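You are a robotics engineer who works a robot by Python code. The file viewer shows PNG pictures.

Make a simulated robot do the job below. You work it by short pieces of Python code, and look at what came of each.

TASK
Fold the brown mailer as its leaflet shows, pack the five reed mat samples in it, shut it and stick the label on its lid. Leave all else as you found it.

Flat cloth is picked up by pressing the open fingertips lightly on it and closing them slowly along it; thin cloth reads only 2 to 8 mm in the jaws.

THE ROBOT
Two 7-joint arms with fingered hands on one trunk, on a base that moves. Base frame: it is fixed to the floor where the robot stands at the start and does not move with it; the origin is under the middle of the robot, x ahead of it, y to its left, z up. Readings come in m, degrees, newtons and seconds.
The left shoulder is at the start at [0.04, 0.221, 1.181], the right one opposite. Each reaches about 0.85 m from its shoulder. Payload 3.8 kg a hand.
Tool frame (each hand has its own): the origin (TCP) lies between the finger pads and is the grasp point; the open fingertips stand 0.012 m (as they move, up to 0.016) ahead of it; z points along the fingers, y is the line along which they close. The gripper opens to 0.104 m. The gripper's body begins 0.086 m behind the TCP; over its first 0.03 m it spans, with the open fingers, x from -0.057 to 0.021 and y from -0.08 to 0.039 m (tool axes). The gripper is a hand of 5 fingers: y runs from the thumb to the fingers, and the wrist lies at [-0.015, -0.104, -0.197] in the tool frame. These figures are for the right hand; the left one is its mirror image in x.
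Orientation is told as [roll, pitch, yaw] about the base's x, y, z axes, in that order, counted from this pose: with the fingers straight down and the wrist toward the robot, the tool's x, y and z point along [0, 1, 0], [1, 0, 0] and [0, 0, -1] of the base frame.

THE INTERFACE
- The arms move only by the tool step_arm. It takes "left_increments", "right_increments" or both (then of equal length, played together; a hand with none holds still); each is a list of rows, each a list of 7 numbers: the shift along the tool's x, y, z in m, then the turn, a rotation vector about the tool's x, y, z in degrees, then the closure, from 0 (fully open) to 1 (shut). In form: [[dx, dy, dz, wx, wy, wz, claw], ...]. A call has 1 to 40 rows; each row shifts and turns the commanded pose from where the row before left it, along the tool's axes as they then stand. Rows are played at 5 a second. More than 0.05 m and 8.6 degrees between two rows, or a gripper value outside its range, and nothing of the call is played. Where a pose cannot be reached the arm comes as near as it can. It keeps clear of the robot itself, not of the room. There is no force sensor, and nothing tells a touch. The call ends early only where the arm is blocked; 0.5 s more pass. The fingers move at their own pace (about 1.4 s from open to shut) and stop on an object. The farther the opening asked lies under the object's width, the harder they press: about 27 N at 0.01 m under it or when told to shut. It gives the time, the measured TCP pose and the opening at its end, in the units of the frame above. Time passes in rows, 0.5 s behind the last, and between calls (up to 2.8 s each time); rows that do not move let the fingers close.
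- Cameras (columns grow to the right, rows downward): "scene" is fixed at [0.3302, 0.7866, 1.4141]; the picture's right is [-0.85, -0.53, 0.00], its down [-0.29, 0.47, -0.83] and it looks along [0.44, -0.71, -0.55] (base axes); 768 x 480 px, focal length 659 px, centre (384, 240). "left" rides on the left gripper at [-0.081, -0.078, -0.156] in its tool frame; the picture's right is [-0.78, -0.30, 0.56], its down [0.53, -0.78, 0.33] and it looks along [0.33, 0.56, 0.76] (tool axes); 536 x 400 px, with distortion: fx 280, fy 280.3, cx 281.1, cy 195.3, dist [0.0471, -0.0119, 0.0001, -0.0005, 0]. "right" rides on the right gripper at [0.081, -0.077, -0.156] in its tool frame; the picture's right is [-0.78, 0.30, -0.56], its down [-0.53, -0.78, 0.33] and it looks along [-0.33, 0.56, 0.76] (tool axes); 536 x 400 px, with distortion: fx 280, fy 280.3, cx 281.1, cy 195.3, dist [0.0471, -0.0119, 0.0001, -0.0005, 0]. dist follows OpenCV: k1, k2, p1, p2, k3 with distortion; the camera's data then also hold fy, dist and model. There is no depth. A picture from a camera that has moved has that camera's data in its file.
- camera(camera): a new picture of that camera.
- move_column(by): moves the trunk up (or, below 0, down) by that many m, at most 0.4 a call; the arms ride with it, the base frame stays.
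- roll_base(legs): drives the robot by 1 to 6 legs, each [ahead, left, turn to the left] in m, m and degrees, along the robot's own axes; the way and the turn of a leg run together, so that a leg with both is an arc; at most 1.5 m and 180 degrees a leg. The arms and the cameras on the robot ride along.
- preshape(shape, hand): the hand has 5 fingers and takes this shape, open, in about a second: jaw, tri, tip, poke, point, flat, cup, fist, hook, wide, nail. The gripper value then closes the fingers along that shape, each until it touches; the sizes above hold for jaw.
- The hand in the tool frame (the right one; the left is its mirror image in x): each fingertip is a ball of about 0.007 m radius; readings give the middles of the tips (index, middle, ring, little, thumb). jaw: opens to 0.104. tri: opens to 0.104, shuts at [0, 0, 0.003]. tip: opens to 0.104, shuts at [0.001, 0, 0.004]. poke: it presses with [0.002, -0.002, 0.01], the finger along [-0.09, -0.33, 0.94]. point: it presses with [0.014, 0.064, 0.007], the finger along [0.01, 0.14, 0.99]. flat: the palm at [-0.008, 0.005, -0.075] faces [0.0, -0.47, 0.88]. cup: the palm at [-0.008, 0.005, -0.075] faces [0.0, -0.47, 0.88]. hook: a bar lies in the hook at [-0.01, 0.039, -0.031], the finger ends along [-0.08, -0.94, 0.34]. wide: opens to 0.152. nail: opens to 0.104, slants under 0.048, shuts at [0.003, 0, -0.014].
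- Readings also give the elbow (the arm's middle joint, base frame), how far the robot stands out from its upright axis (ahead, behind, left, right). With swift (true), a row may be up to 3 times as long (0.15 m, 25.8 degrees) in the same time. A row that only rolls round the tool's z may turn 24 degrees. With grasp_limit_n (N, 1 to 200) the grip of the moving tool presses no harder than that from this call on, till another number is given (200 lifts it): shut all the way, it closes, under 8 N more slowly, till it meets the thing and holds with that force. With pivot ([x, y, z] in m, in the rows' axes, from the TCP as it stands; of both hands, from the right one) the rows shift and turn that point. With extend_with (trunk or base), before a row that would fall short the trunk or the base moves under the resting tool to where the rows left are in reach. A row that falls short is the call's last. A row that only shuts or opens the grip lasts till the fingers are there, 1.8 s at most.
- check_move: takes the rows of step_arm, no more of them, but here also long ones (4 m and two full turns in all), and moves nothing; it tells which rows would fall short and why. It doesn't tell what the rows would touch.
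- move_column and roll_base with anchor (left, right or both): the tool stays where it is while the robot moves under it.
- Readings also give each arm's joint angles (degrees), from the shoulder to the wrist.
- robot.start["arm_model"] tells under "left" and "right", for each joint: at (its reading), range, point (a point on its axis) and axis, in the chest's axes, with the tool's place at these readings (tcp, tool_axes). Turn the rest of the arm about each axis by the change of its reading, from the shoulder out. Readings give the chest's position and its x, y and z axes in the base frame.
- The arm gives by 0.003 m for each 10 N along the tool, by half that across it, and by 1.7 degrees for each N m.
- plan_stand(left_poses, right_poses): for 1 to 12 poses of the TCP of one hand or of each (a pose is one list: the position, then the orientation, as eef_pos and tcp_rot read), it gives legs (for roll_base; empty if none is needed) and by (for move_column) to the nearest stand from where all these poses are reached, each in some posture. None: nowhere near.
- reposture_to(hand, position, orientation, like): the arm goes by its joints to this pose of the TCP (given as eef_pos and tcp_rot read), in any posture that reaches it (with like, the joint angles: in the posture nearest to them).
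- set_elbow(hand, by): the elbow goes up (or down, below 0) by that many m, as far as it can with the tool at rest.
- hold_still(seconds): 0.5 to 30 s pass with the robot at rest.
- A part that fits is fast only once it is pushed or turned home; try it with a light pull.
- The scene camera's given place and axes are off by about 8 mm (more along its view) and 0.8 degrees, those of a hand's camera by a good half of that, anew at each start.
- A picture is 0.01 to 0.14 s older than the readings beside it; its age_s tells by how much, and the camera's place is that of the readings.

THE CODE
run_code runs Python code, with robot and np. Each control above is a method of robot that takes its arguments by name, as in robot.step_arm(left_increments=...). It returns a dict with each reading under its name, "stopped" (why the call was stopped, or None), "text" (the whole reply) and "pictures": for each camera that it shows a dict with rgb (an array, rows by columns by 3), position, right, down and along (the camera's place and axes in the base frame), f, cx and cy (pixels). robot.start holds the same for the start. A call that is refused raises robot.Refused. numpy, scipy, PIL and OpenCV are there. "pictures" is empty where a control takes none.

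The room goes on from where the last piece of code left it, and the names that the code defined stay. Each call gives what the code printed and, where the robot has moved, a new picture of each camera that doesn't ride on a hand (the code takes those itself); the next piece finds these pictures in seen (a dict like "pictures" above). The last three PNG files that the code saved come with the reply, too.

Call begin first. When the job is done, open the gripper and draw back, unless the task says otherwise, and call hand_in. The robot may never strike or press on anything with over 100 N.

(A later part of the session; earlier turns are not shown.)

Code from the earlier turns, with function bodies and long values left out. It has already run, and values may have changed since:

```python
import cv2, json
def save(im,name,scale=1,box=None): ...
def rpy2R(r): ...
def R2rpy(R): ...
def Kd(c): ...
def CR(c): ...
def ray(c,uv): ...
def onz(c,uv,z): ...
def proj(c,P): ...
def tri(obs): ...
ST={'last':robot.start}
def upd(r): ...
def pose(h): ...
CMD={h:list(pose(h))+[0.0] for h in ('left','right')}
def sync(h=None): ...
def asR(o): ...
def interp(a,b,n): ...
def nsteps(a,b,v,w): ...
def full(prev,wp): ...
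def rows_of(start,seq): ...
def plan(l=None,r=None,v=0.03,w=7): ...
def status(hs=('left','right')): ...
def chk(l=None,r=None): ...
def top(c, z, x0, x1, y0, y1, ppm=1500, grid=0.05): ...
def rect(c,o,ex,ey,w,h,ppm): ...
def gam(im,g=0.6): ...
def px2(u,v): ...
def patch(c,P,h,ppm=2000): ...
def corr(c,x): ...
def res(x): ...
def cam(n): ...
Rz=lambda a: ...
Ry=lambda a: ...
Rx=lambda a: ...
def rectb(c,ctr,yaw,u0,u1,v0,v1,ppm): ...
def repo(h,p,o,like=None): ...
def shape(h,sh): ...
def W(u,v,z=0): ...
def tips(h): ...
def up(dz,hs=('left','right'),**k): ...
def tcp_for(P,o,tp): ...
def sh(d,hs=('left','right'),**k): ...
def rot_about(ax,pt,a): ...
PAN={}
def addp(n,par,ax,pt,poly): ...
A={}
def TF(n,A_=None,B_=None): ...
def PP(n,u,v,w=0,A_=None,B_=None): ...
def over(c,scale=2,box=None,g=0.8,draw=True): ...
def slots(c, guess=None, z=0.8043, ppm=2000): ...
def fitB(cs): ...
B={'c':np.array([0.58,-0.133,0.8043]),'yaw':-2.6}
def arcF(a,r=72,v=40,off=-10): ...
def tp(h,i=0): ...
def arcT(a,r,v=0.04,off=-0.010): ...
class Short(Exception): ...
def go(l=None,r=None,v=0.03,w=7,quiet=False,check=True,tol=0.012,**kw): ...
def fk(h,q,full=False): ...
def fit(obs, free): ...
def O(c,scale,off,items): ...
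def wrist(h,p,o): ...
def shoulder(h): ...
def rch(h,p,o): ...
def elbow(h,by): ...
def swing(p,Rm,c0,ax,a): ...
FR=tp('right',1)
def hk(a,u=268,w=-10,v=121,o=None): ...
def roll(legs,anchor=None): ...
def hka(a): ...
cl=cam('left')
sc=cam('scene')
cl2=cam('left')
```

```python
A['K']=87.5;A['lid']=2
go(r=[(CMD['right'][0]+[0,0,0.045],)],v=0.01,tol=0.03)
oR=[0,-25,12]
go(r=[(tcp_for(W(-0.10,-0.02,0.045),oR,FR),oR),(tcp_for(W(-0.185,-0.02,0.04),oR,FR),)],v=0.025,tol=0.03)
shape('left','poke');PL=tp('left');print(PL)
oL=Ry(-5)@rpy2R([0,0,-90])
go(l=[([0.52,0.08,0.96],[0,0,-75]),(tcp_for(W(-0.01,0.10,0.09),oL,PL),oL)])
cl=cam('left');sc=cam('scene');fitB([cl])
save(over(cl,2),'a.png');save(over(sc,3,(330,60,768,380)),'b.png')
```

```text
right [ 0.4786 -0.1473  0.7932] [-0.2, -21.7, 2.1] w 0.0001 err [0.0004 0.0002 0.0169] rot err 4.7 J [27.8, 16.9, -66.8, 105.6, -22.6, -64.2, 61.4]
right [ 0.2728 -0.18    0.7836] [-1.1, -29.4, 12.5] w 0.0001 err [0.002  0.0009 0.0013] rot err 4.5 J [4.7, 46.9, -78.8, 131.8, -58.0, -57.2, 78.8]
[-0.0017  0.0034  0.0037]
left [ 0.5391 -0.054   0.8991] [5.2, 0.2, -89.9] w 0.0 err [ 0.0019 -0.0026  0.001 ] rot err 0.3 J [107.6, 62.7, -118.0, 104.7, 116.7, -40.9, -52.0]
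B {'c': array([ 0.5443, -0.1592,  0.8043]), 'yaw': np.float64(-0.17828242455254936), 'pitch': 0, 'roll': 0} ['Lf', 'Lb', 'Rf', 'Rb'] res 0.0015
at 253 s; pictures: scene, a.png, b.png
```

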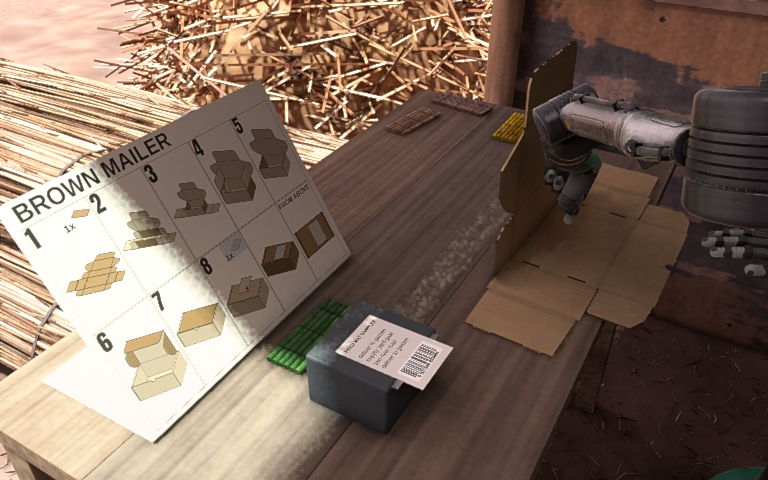

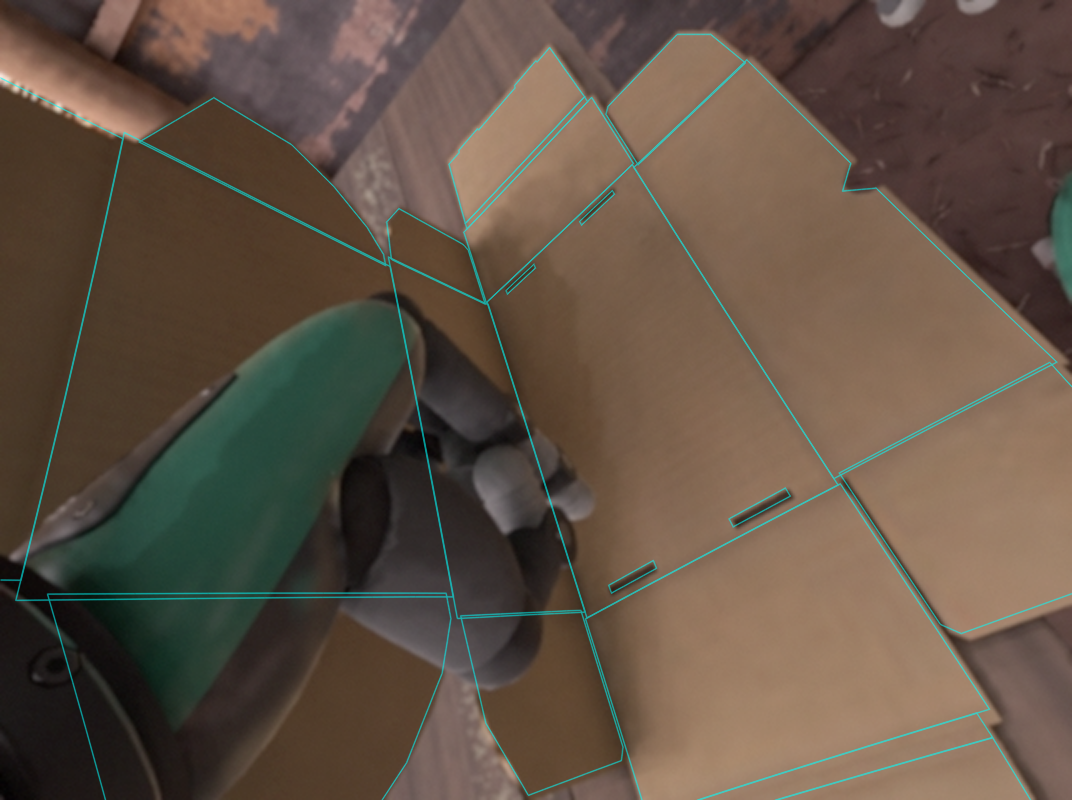

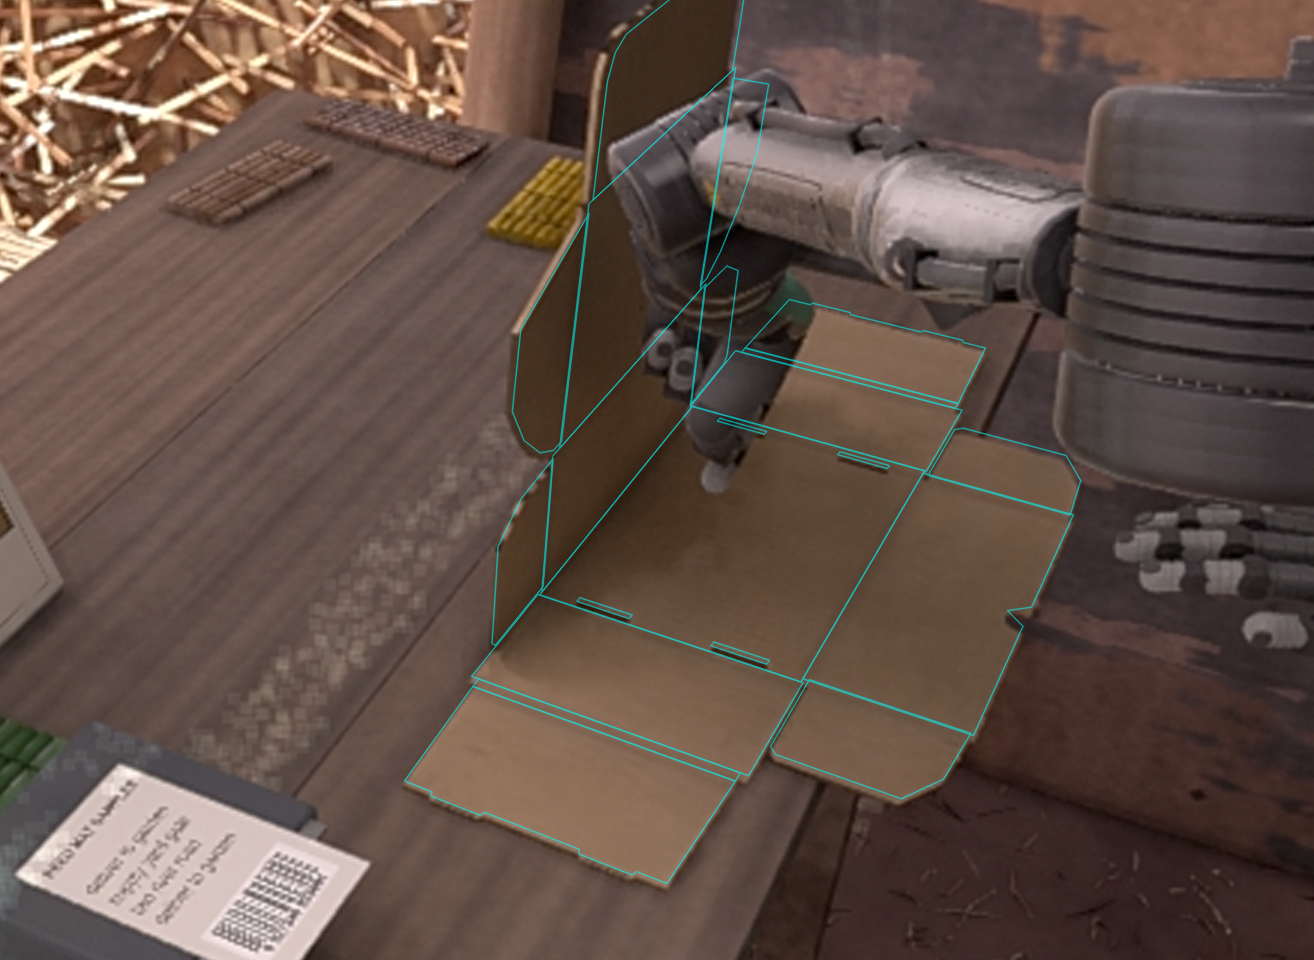

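```python
def roll(legs,anchor=None):
    kw=dict(legs=legs)
    if anchor: kw['anchor']=anchor
    r_=upd(robot.roll_base(**kw));print('roll',r_['stopped'],r_['robot x, y, heading']);sync();status()
sync('right');B['c'][1]=-0.157
go(l=[(tcp_for(W(0.0,0.0,0.05),oL,PL),),(tcp_for(W(0.010,0.0,0.013),oL,PL),)],r=[(tcp_for(W(-0.182,-0.01,0.02),oR,FR),oR),(tcp_for(W(-0.178,-0.01,-0.018),oR,FR),)],v=0.02)
go(l=[(tcp_for(W(0.010,0.0,0.001),oL,PL),)],r=[(tcp_for(W(-0.135,-0.01,-0.018),oR,FR),)],v=0.006)
print(tips('left')[0],tips('right'))
def fw(a,r=66,v=-10,off=-9.5):
    o=[0,-25+max(0,a-60)*0.3,12-max(0,a-20)*0.08]
    return (tcp_for(PP('F',-70-r,v,off,{'F':a}),o,FR),o)
go(r=[fw(a) for a in range(0,61,6)],v=0.012)
A['F']=60
cl=cam('left');sc=cam('scene')
save(over(cl,2),'a.png');save(over(sc,3,(330,60,768,380)),'b.png')
```

```text
Traceback (most recent call last):
  File "code52", line 7, in <module>
    go(l=[(tcp_for(W(0.0,0.0,0.05),oL,PL),),(tcp_for(W(0.010,0.0,0.013),oL,PL),)],r=[(tcp_for(W(-0.182,-0.01,0.02),oR,FR),oR),(tcp_for(W(-0.178,-0.01,-0.018),oR,FR),)],v=0.02)
    ~~^^^^^^^^^^^^^^^^^^^^^^^^^^^^^^^^^^^^^^^^^^^^^^^^^^^^^^^^^^^^^^^^^^^^^^^^^^^^^^^^^^^^^^^^^^^^^^^^^^^^^^^^^^^^^^^^^^^^^^^^^^^^^^^^^^^^^^^^^^^^^^^^^^^^^^^^^^^^^^^^^^^^^^^^^
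  File "code22", line 9, in go
    if 'every row is in reach' not in t: raise Short(t[:900])
                                         ^^^^^^^^^^^^^^^^^^^^
Short: right hand would fall short: row 8 (row 8: the arm would meet the robot's body; short by 0.005 m and 0.0 degrees; the last pose is in reach with the trunk moved by -0.05 m; with extend_with the robot looks for a place from which the rows are in reach)
left fingertips at the last pose, as now bent (base frame): [[0.556, -0.155, 0.819], [0.561, -0.151, 0.869], [0.578, -0.148, 0.88], [0.59, -0.147, 0.887], [0.548, -0.152, 0.862]]
right fingertips at the last pose, as now bent (base frame): [[0.35, -0.147, 0.788], [0.364, -0.166, 0.787], [0.36, -0.191, 0.787], [0.341, -0.217, 0.79], [0.299, -0.129, 0.791]]
at 253 s; pictures: scene
```

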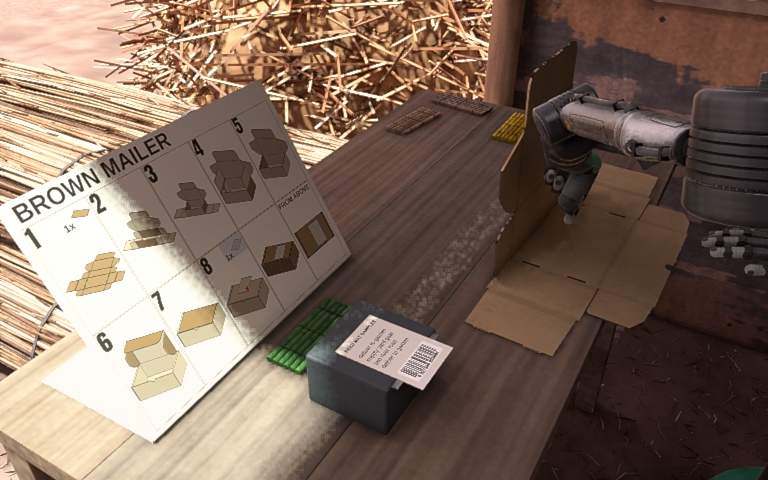

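```python
oR=[0,-25,24]
go(l=[(tcp_for(W(0.0,0.0,0.05),oL,PL),),(tcp_for(W(0.010,0.0,0.013),oL,PL),)],r=[(tcp_for(W(-0.178,-0.01,0.02),oR,FR),oR),(tcp_for(W(-0.172,-0.01,-0.016),oR,FR),)],v=0.02)
go(l=[(tcp_for(W(0.010,0.0,0.001),oL,PL),)],r=[(tcp_for(W(-0.135,-0.01,-0.018),oR,FR),)],v=0.006)
print(tips('left')[0],tips('right'))
def fw(a,r=66,v=-10,off=-9.5):
    o=[0,-25+max(0,a-60)*0.3,24-min(a,80)*0.15]
    return (tcp_for(PP('F',-70-r,v,off,{'F':a}),o,FR),o)
go(r=[fw(a) for a in range(0,61,6)],v=0.012)
A['F']=60
cl=cam('left');sc=cam('scene')
save(over(cl,2),'a.png');save(over(sc,3,(330,60,768,380)),'b.png')
```

```text
left [ 0.5569 -0.1556  0.8204] [5.1, 0.2, -89.8] w 0.0 err [ 0.0012 -0.002  -0.0007] rot err 0.3 J [97.2, 40.6, -118.3, 89.3, 117.0, -29.6, -48.0]
right [ 0.2867 -0.1926  0.7253] [0.1, -25.2, 23.9] w 0.0001 err [-0.0001 -0.0001 -0.001 ] rot err 0.2 J [10.7, 50.9, -76.9, 123.4, -49.4, -38.2, 79.8]
left [ 0.5571 -0.1558  0.8134] [5.3, 0.0, -89.9] w 0.0 err [ 0.0014 -0.0022  0.0043] rot err 0.3 J [95.3, 40.1, -117.7, 87.9, 117.0, -29.0, -49.2]
right [ 0.3235 -0.1925  0.7227] [0.1, -25.2, 23.9] w 0.0001 err [-0.0003  0.0001 -0.0016] rot err 0.2 J [16.1, 47.7, -76.7, 119.3, -42.8, -36.5, 77.4]
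[ 0.5549 -0.1551  0.81  ] [[ 0.3894 -0.1505  0.7863]
 [ 0.4073 -0.166   0.7858]
 [ 0.4088 -0.1908  0.7862]
 [ 0.3955 -0.2208  0.7892]
 [ 0.3365 -0.1431  0.79  ]]
right [ 0.3419 -0.18    0.7935] [0.0, -24.8, 14.8] w 0.0001 err [-0.0027 -0.001  -0.0013] rot err 0.3 J [18.4, 43.3, -75.4, 129.7, -32.6, -55.0, 68.2]
at 259 s; pictures: scene, a.png, b.png
```

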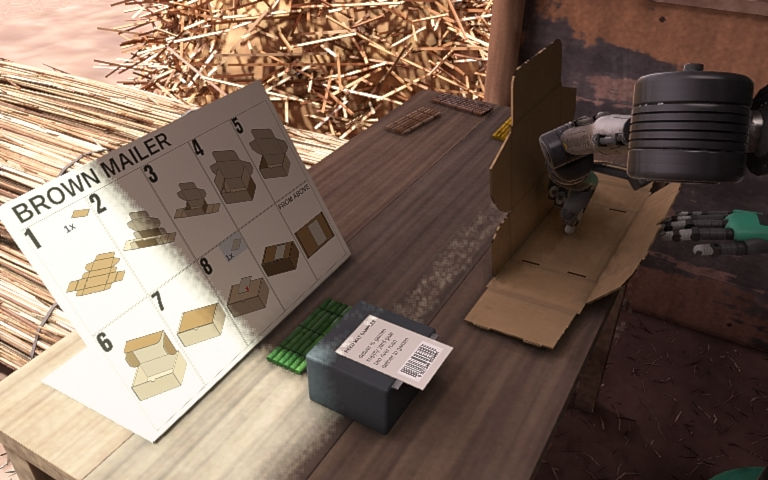

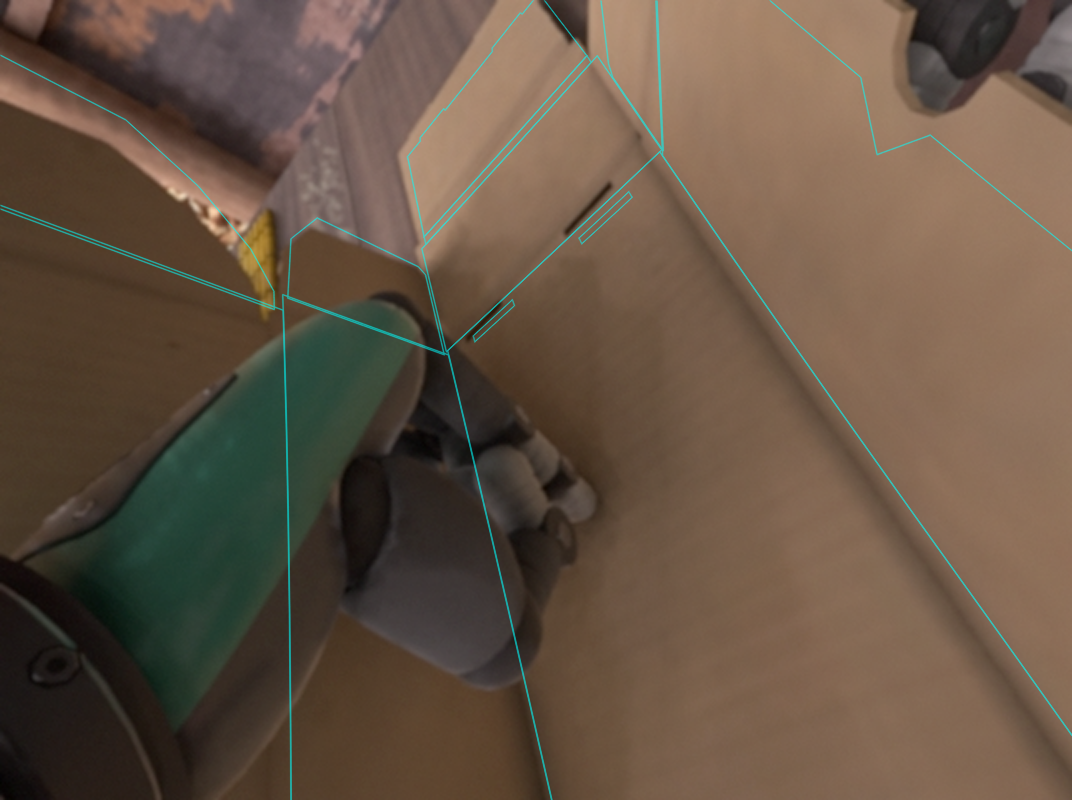

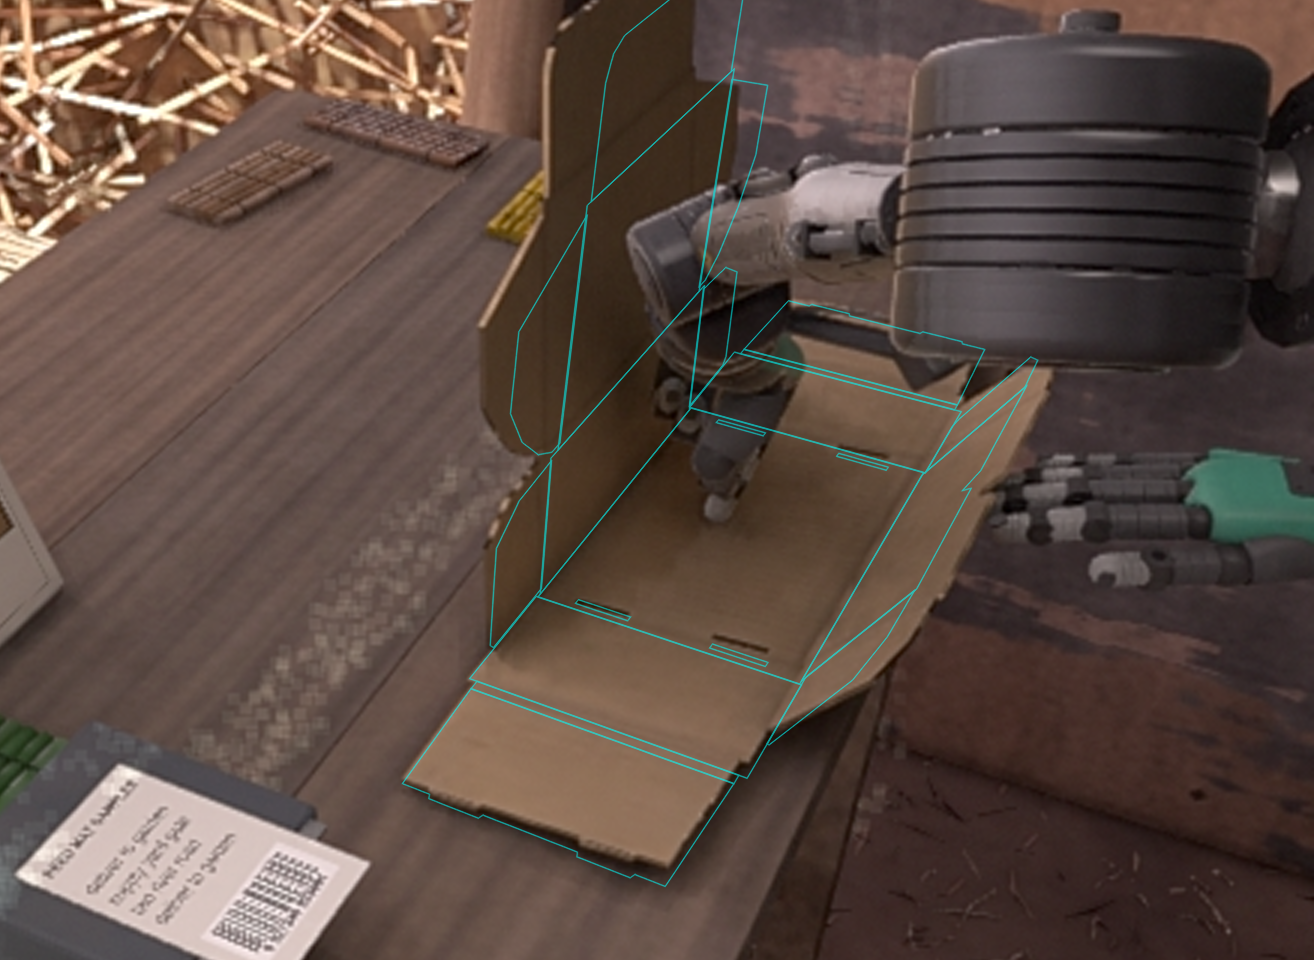

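```python
status(['left']);print(tips('left')[0],tp('left'))
sh([0,0,-0.003],('left',),tol=0.02)
go(r=[fw(a) for a in range(66,103,6)],v=0.012)
status(['left']);print(tips('left')[0],tp('left'))
A['F']=100
cl=cam('left');sc=cam('scene')
save(over(cl,2),'a.png');save(over(sc,3,(330,60,768,380)),'b.png')
```

```text
left [ 0.5593 -0.1562  0.817 ] [5.6, -0.3, -89.7] w 0.0 err [ 0.0036 -0.0026  0.0079] rot err 0.7 J [95.7, 40.3, -117.5, 88.1, 117.0, -29.2, -49.1]
[ 0.5571 -0.1555  0.8136] [-0.0025 -0.0007  0.0032]
left [ 0.5591 -0.156   0.8156] [5.6, -0.3, -89.7] w 0.0 err [ 0.0034 -0.0024  0.0095] rot err 0.7 J [95.3, 40.2, -117.4, 87.9, 117.0, -29.1, -49.2]
right [ 0.376  -0.1768  0.8295] [-0.2, -12.8, 12.1] w 0.0001 err [-0.0026  0.     -0.0002] rot err 0.4 J [28.4, 34.3, -69.2, 130.3, -5.4, -71.9, 53.7]
left [ 0.5608 -0.1541  0.814 ] [5.6, -0.3, -89.6] w 0.0 err [ 0.0051 -0.0005  0.0079] rot err 0.8 J [95.0, 40.1, -117.3, 87.6, 117.1, -29.0, -49.5]
[ 0.5592 -0.1562  0.8107] [-0.0019  0.0021  0.0031]
at 262 s; pictures: scene, a.png, b.png
```

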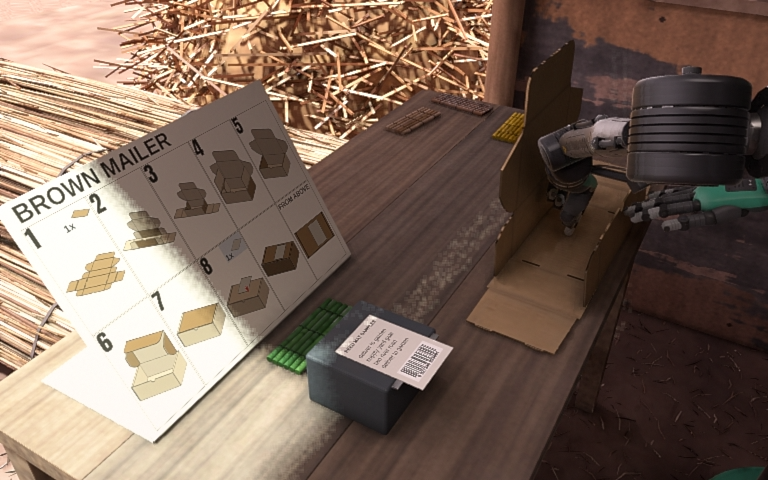

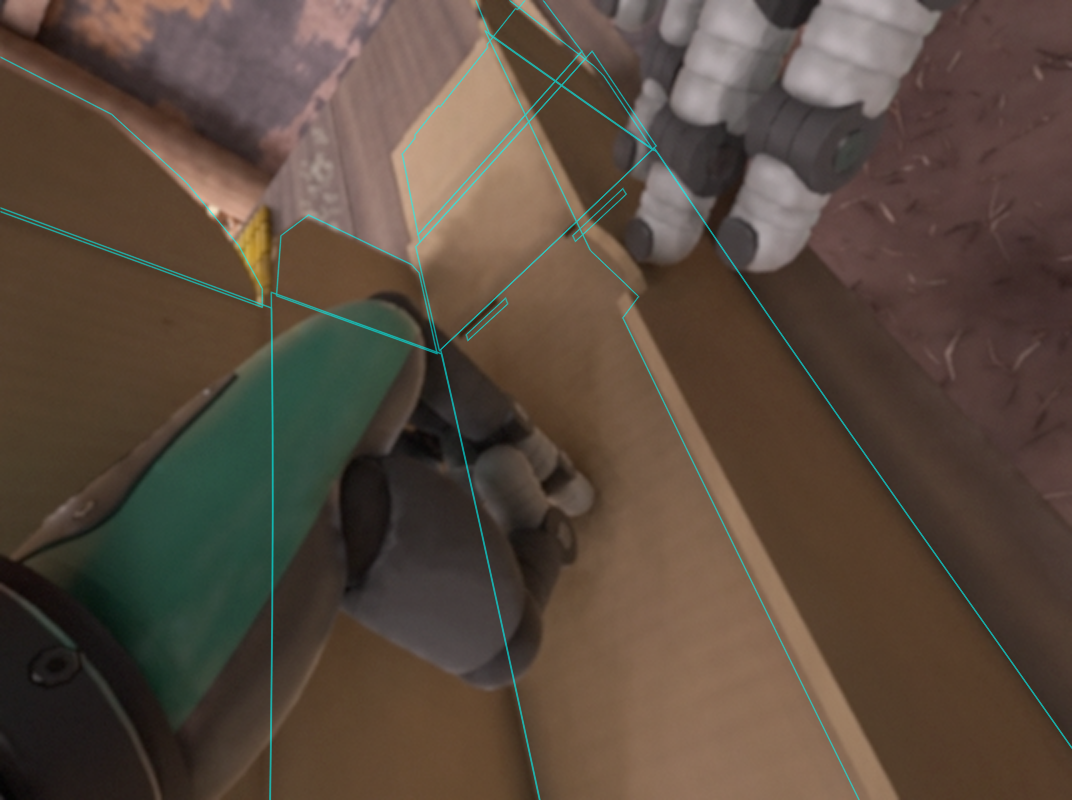

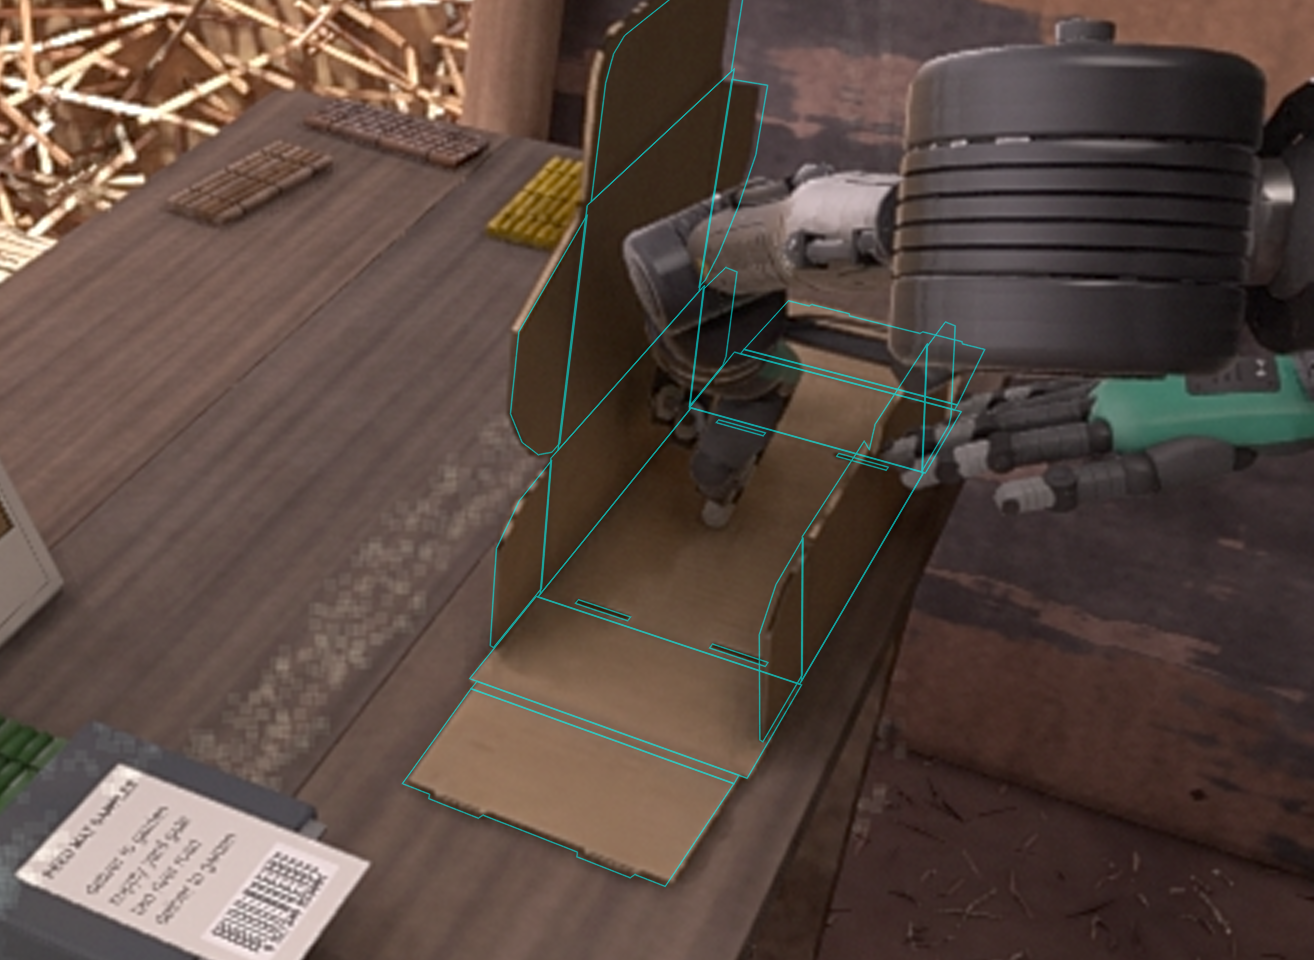

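```python
go(r=[fw(a) for a in range(106,135,4)],v=0.012)
A['F']=131
cl=cam('left');sc=cam('scene');a1=over(cl,1.4);b1=over(sc,3,(430,120,700,380))
go(r=[fw(a) for a in range(128,66,-6)],v=0.015)
A['F']=88
cl=cam('left');sc=cam('scene')
save(np.hstack([a1,over(cl,1.4)]),'a.png');save(np.hstack([b1,over(sc,3,(430,120,700,380))]),'b.png')
```

```text
right [ 0.4049 -0.177   0.8341] [0.1, -2.9, 12.3] w 0.0001 err [-0.0029  0.0011 -0.0004] rot err 0.3 J [36.2, 28.2, -65.1, 123.2, 11.5, -79.3, 47.4]
right [ 0.3477 -0.1778  0.8042] [-0.2, -22.8, 14.0] w 0.0001 err [-0.0019 -0.0001  0.0005] rot err 0.3 J [20.4, 41.7, -74.8, 131.0, -27.5, -59.0, 65.0]
at 267 s; pictures: scene, a.png, b.png
```

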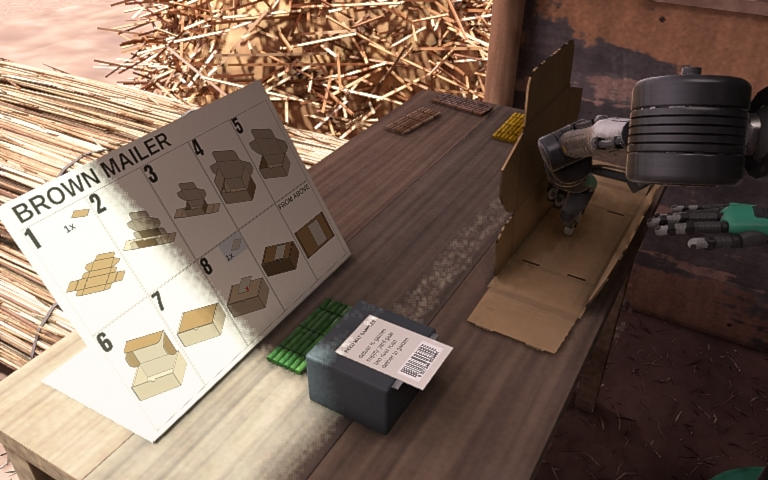

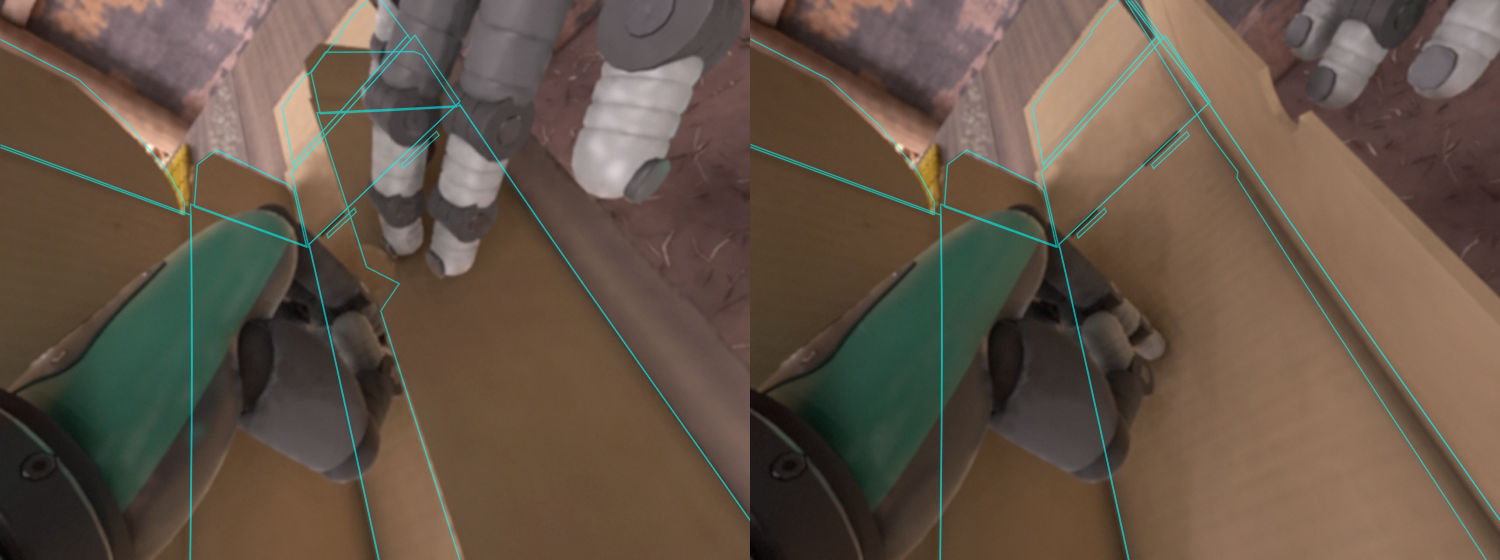

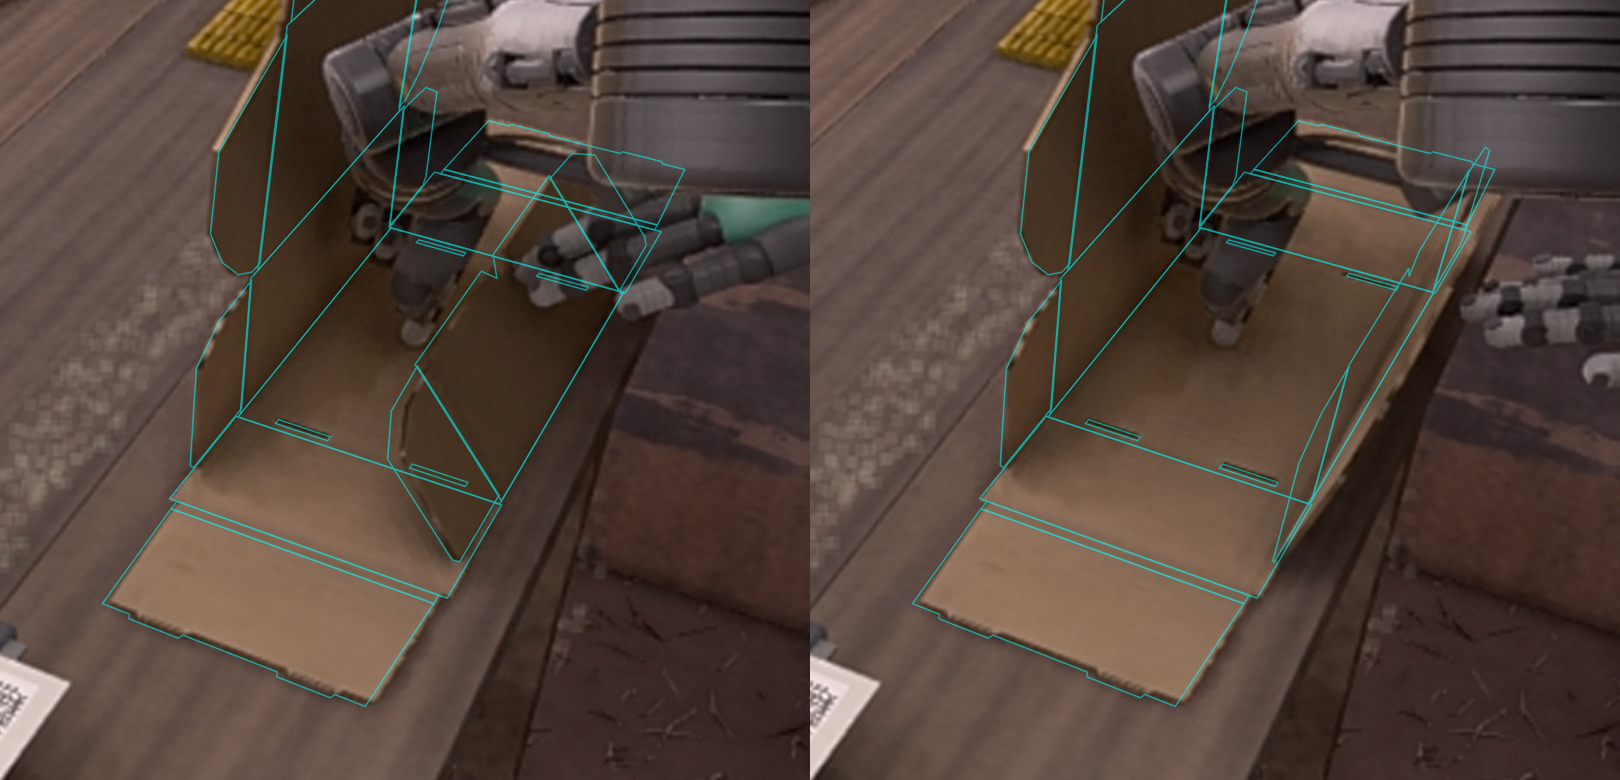

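```python
go(r=[fw(a) for a in (62,56,50)],v=0.015)
A['F']=68
c1=cam('left');s1=cam('scene')
go(r=[fw(a) for a in range(56,135,6)],v=0.015)
upd(robot.hold_still(seconds=10))
c2=cam('left')
go(r=[fw(a) for a in range(128,49,-6)],v=0.015)
c3=cam('left');s3=cam('scene')
save(np.hstack([over(c1,2,(200,0,536,400)),over(c3,2,(200,0,536,400))]),'a.png');save(np.hstack([over(s1,3,(430,120,700,380)),over(s3,3,(430,120,700,380))]),'b.png')
```

```text
right [ 0.3365 -0.1833  0.7868] [0.0, -25.3, 16.3] w 0.0001 err [ 0.     -0.0021  0.    ] rot err 0.4 J [17.6, 45.1, -75.6, 129.5, -34.4, -52.2, 69.4]
right [ 0.4072 -0.1794  0.836 ] [0.0, -3.6, 12.3] w 0.0001 err [-0.0006 -0.0013  0.0015] rot err 0.9 J [36.0, 28.4, -65.0, 123.0, 11.1, -78.4, 47.3]
right [ 0.3365 -0.1827  0.7879] [-0.3, -25.3, 16.6] w 0.0001 err [ 0.     -0.0015  0.0011] rot err 0.4 J [17.5, 44.9, -75.6, 129.2, -34.6, -51.9, 69.3]
at 286 s; pictures: scene, a.png, b.png
```

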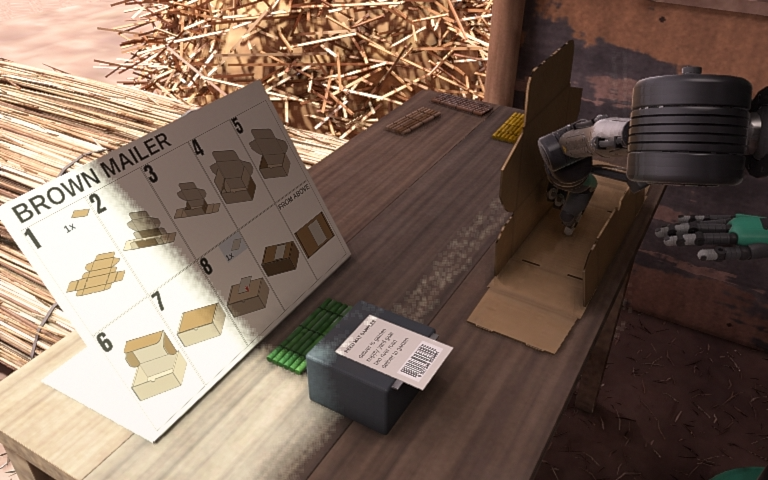

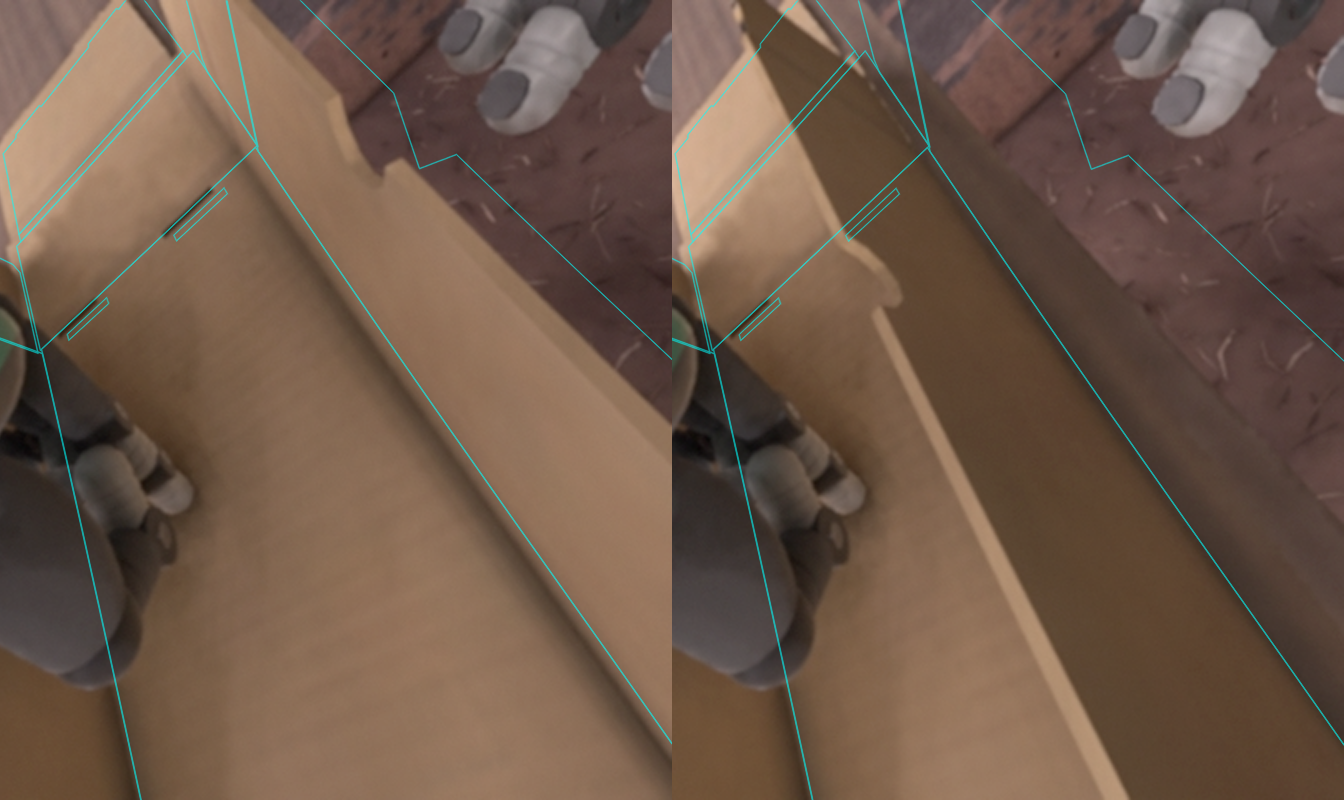

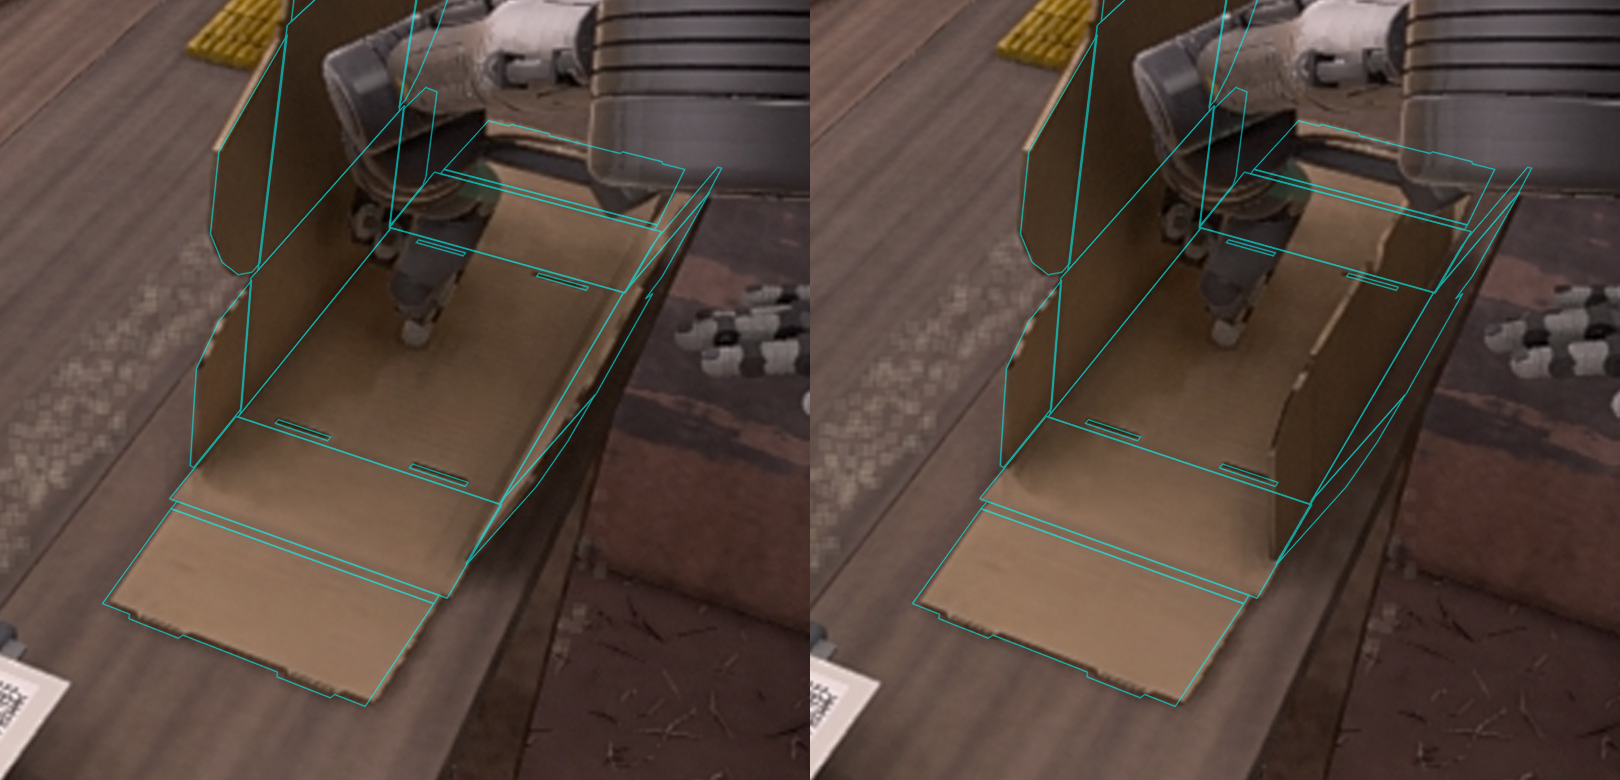

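```python
from scipy.optimize import brentq
MCP=np.array([[0.012,0.022,-0.079],[-0.010,0.022,-0.078],[-0.029,0.017,-0.081],[-0.046,0.006,-0.087]]) # right hand
LNK=np.array([[.044,.029,.021],[.046,.030,.021],[.044,.029,.021],[.038,.024,.020]])
def chain(b,t,L,bulge,cpl=0.7):
    d=t-b;D=np.linalg.norm(d);e=d/D;n=bulge-e*(bulge@e);n/=np.linalg.norm(n)
    def pts(q):
        a=np.array([0,q,q*(1+cpl)]);return np.cumsum(np.c_[L*np.cos(a),-L*np.sin(a)],0)
    if D>=L.sum(): P=pts(0)*D/L.sum()
    else:
        f=lambda q:np.linalg.norm(pts(q)[-1])-D
        P=pts(brentq(f,0,2.0) if f(2.0)<0 else 2.0)
    an=np.arctan2(P[-1,1],P[-1,0]);c_,s_=np.cos(an),np.sin(an);P=P@np.array([[c_,-s_],[s_,c_]])
    return [b]+[b+e*x+n*y for x,y in P[:2]]+[t]
def caps(a,b,r0,r1,nm,step=0.007):
    n=max(2,int(np.linalg.norm(b-a)/step)+1);return [(a+(b-a)*t,r0+(r1-r0)*t,nm) for t in np.linspace(0,1,n)]
def hand_model(h,ft=None):
    ft=np.array(ST['last'][h+'_fingertips'] if ft is None else ft,float).copy()
    m=np.array([-1,1,1]) if h=='left' else np.ones(3);ft*=m
    S=[]
    for i,nm in enumerate(['index','middle','ring','little']):
        d=ft[i]-MCP[i];bul=np.cross(d,[1,0,0])
        J=chain(MCP[i],ft[i],LNK[i],bul)
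        S+=caps(J[0],J[1],.010,.009,nm+'1')+caps(J[1],J[2],.009,.008,nm+'2')+caps(J[2],J[3],.008,.007,nm+'3')
        S+=caps(MCP[i],np.array([-0.015+(MCP[i][0]+0.015)*0.55,-0.04,-0.113]),.014,.018,'palm',0.012)
    J=chain(np.array([0.006,-0.035,-0.10]),ft[4],np.array([.05,.037,.023]),np.array([0.2,-0.8,0.5]),1.0)
    S+=caps(J[0],J[1],.017,.014,'thumb1')+caps(J[1],J[2],.011,.009,'thumb2')+caps(J[2],J[3],.009,.0075,'thumb3')
    S+=caps(np.array([-0.015,-0.058,-0.135]),np.array([-0.015,-0.1044,-0.1973]),.034,.045,'wrist',0.02)
    S+=[(np.array([0.084,-0.082,-0.163]),.02,'cam')]+caps(np.array([0.084,-0.082,-0.163]),np.array([0.01,-0.07,-0.15]),.008,.008,'cam',0.015)
    return np.array([s[0] for s in S])*m,np.array([s[1] for s in S]),[s[2] for s in S]
def draw_hand(im,c,h,scale,off=(0,0)):
    P,r,_=hand_model(h);p,Rm=pose(h);Q=p+P@Rm.T;Z=(Q-c['position'])@c['along']
    for q,rr,z in zip(Q,r,Z):
        if z>0.03:
            uv=(proj(c,q)-off+0.5)*scale
            cv2.circle(im,(int(uv[0]),int(uv[1])),int(rr/z*c['f']*scale),(255,255,0),1,cv2.LINE_AA)
    return im
def pdist(Q,n,A_=None):
    T=TF(n,A_);L=(Q-T[:3,3])@T[:3,:3];poly=PAN[n][3][:,:2]
    a=poly;b=np.roll(poly,-1,0);d=b-a
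    t=np.clip(((L[:,None,:2]-a)*d).sum(-1)/(d*d).sum(-1),0,1)
    e=np.linalg.norm(L[:,None,:2]-(a+t[...,None]*d),axis=-1).min(1)
    from matplotlib.path import Path
    e[Path(poly).contains_points(L[:,:2])]=0
    return np.hypot(e,np.maximum(0,np.abs(L[:,2]+0.0012)-0.0012))
try: import matplotlib
except Exception as e:
    print('no mpl')
    def pdist(Q,n,A_=None):
        T=TF(n,A_);L=(Q-T[:3,3])@T[:3,:3];poly=PAN[n][3][:,:2]
        a=poly;b=np.roll(poly,-1,0);d=b-a
        t=np.clip(((L[:,None,:2]-a)*d).sum(-1)/(d*d).sum(-1),0,1)
        e=np.linalg.norm(L[:,None,:2]-(a+t[...,None]*d),axis=-1).min(1)
        y=L[:,None,1];x=L[:,None,0]
        with np.errstate(all='ignore'):
            cr_=((a[:,1]>y)!=(b[:,1]>y))&(x<d[:,0]*(y-a[:,1])/d[:,1]+a[:,0])
        e[cr_.sum(1)%2==1]=0
        return np.hypot(e,np.maximum(0,np.abs(L[:,2]+0.0012)-0.0012))
def clear(h,p,o,A_=None,ft=None,th=0.008,other=None):
    P,r,nm=hand_model(h,ft);Q=np.array(p)+P@asR(o).T;out={}
    AA=dict(A);AA.update(A_ or {})
    def add(n,d):
        for i in np.where(d<th)[0]:
            k=(nm[i],n);out[k]=min(out.get(k,9),d[i])
    for n in PAN:
        if n[0]!='s': add(n,pdist(Q,n,AA)-r)
    add('table',np.where(Q[:,0]+r>0.447-0.035*Q[:,1],Q[:,2]-r-0.802,9))
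    add('disp',np.linalg.norm(np.maximum(0,np.abs(Q-[0.66,0.29,0.84])-[0.09,0.065,0.04]),axis=1)-r)
    if other is not None:
        h2='left' if h=='right' else 'right';P2,r2,_=hand_model(h2);Q2=np.array(other[0])+P2@asR(other[1]).T
        add('HAND',(np.linalg.norm(Q[:,None]-Q2,axis=-1)-r2).min(1)-r-0.01)
    return ' '.join('%s/%s:%d'%(a,b,round(d*1000)) for (a,b),d in sorted(out.items(),key=lambda x:x[1])[:7])
A['F']=98
go(l=[(CMD['left'][0]+[-0.004,0,0.03],),(tcp_for(W(-0.01,0.09,0.12),oL,PL),),([0.60,0.12,0.95],[0,0,-10])],v=0.025,tol=0.02)
shape('right','point');go(r=[([0.42,-0.27,0.92],[0,0,10])])
sc=cam('scene');im=over(sc,3.5,(420,40,768,370),draw=False);draw_hand(im,sc,'left',3.5,(420,40));draw_hand(im,sc,'right',3.5,(420,40));save(im,'a.png')
```

```text
no mpl
left [0.6009 0.1193 0.95  ] [-0.2, -0.1, -9.7] w 0.0 err [ 0.0009 -0.0007  0.    ] rot err 0.4 J [116.8, 84.4, -118.2, 113.7, 64.5, -52.7, 43.0]
right [ 0.4197 -0.2704  0.9198] [0.3, -0.1, 10.1] w 0.0961 err [-0.0003 -0.0004 -0.0002] rot err 0.3 J [49.3, 42.9, -56.4, 130.0, 36.2, -82.7, 45.7]
at 293 s; pictures: scene, a.png
```

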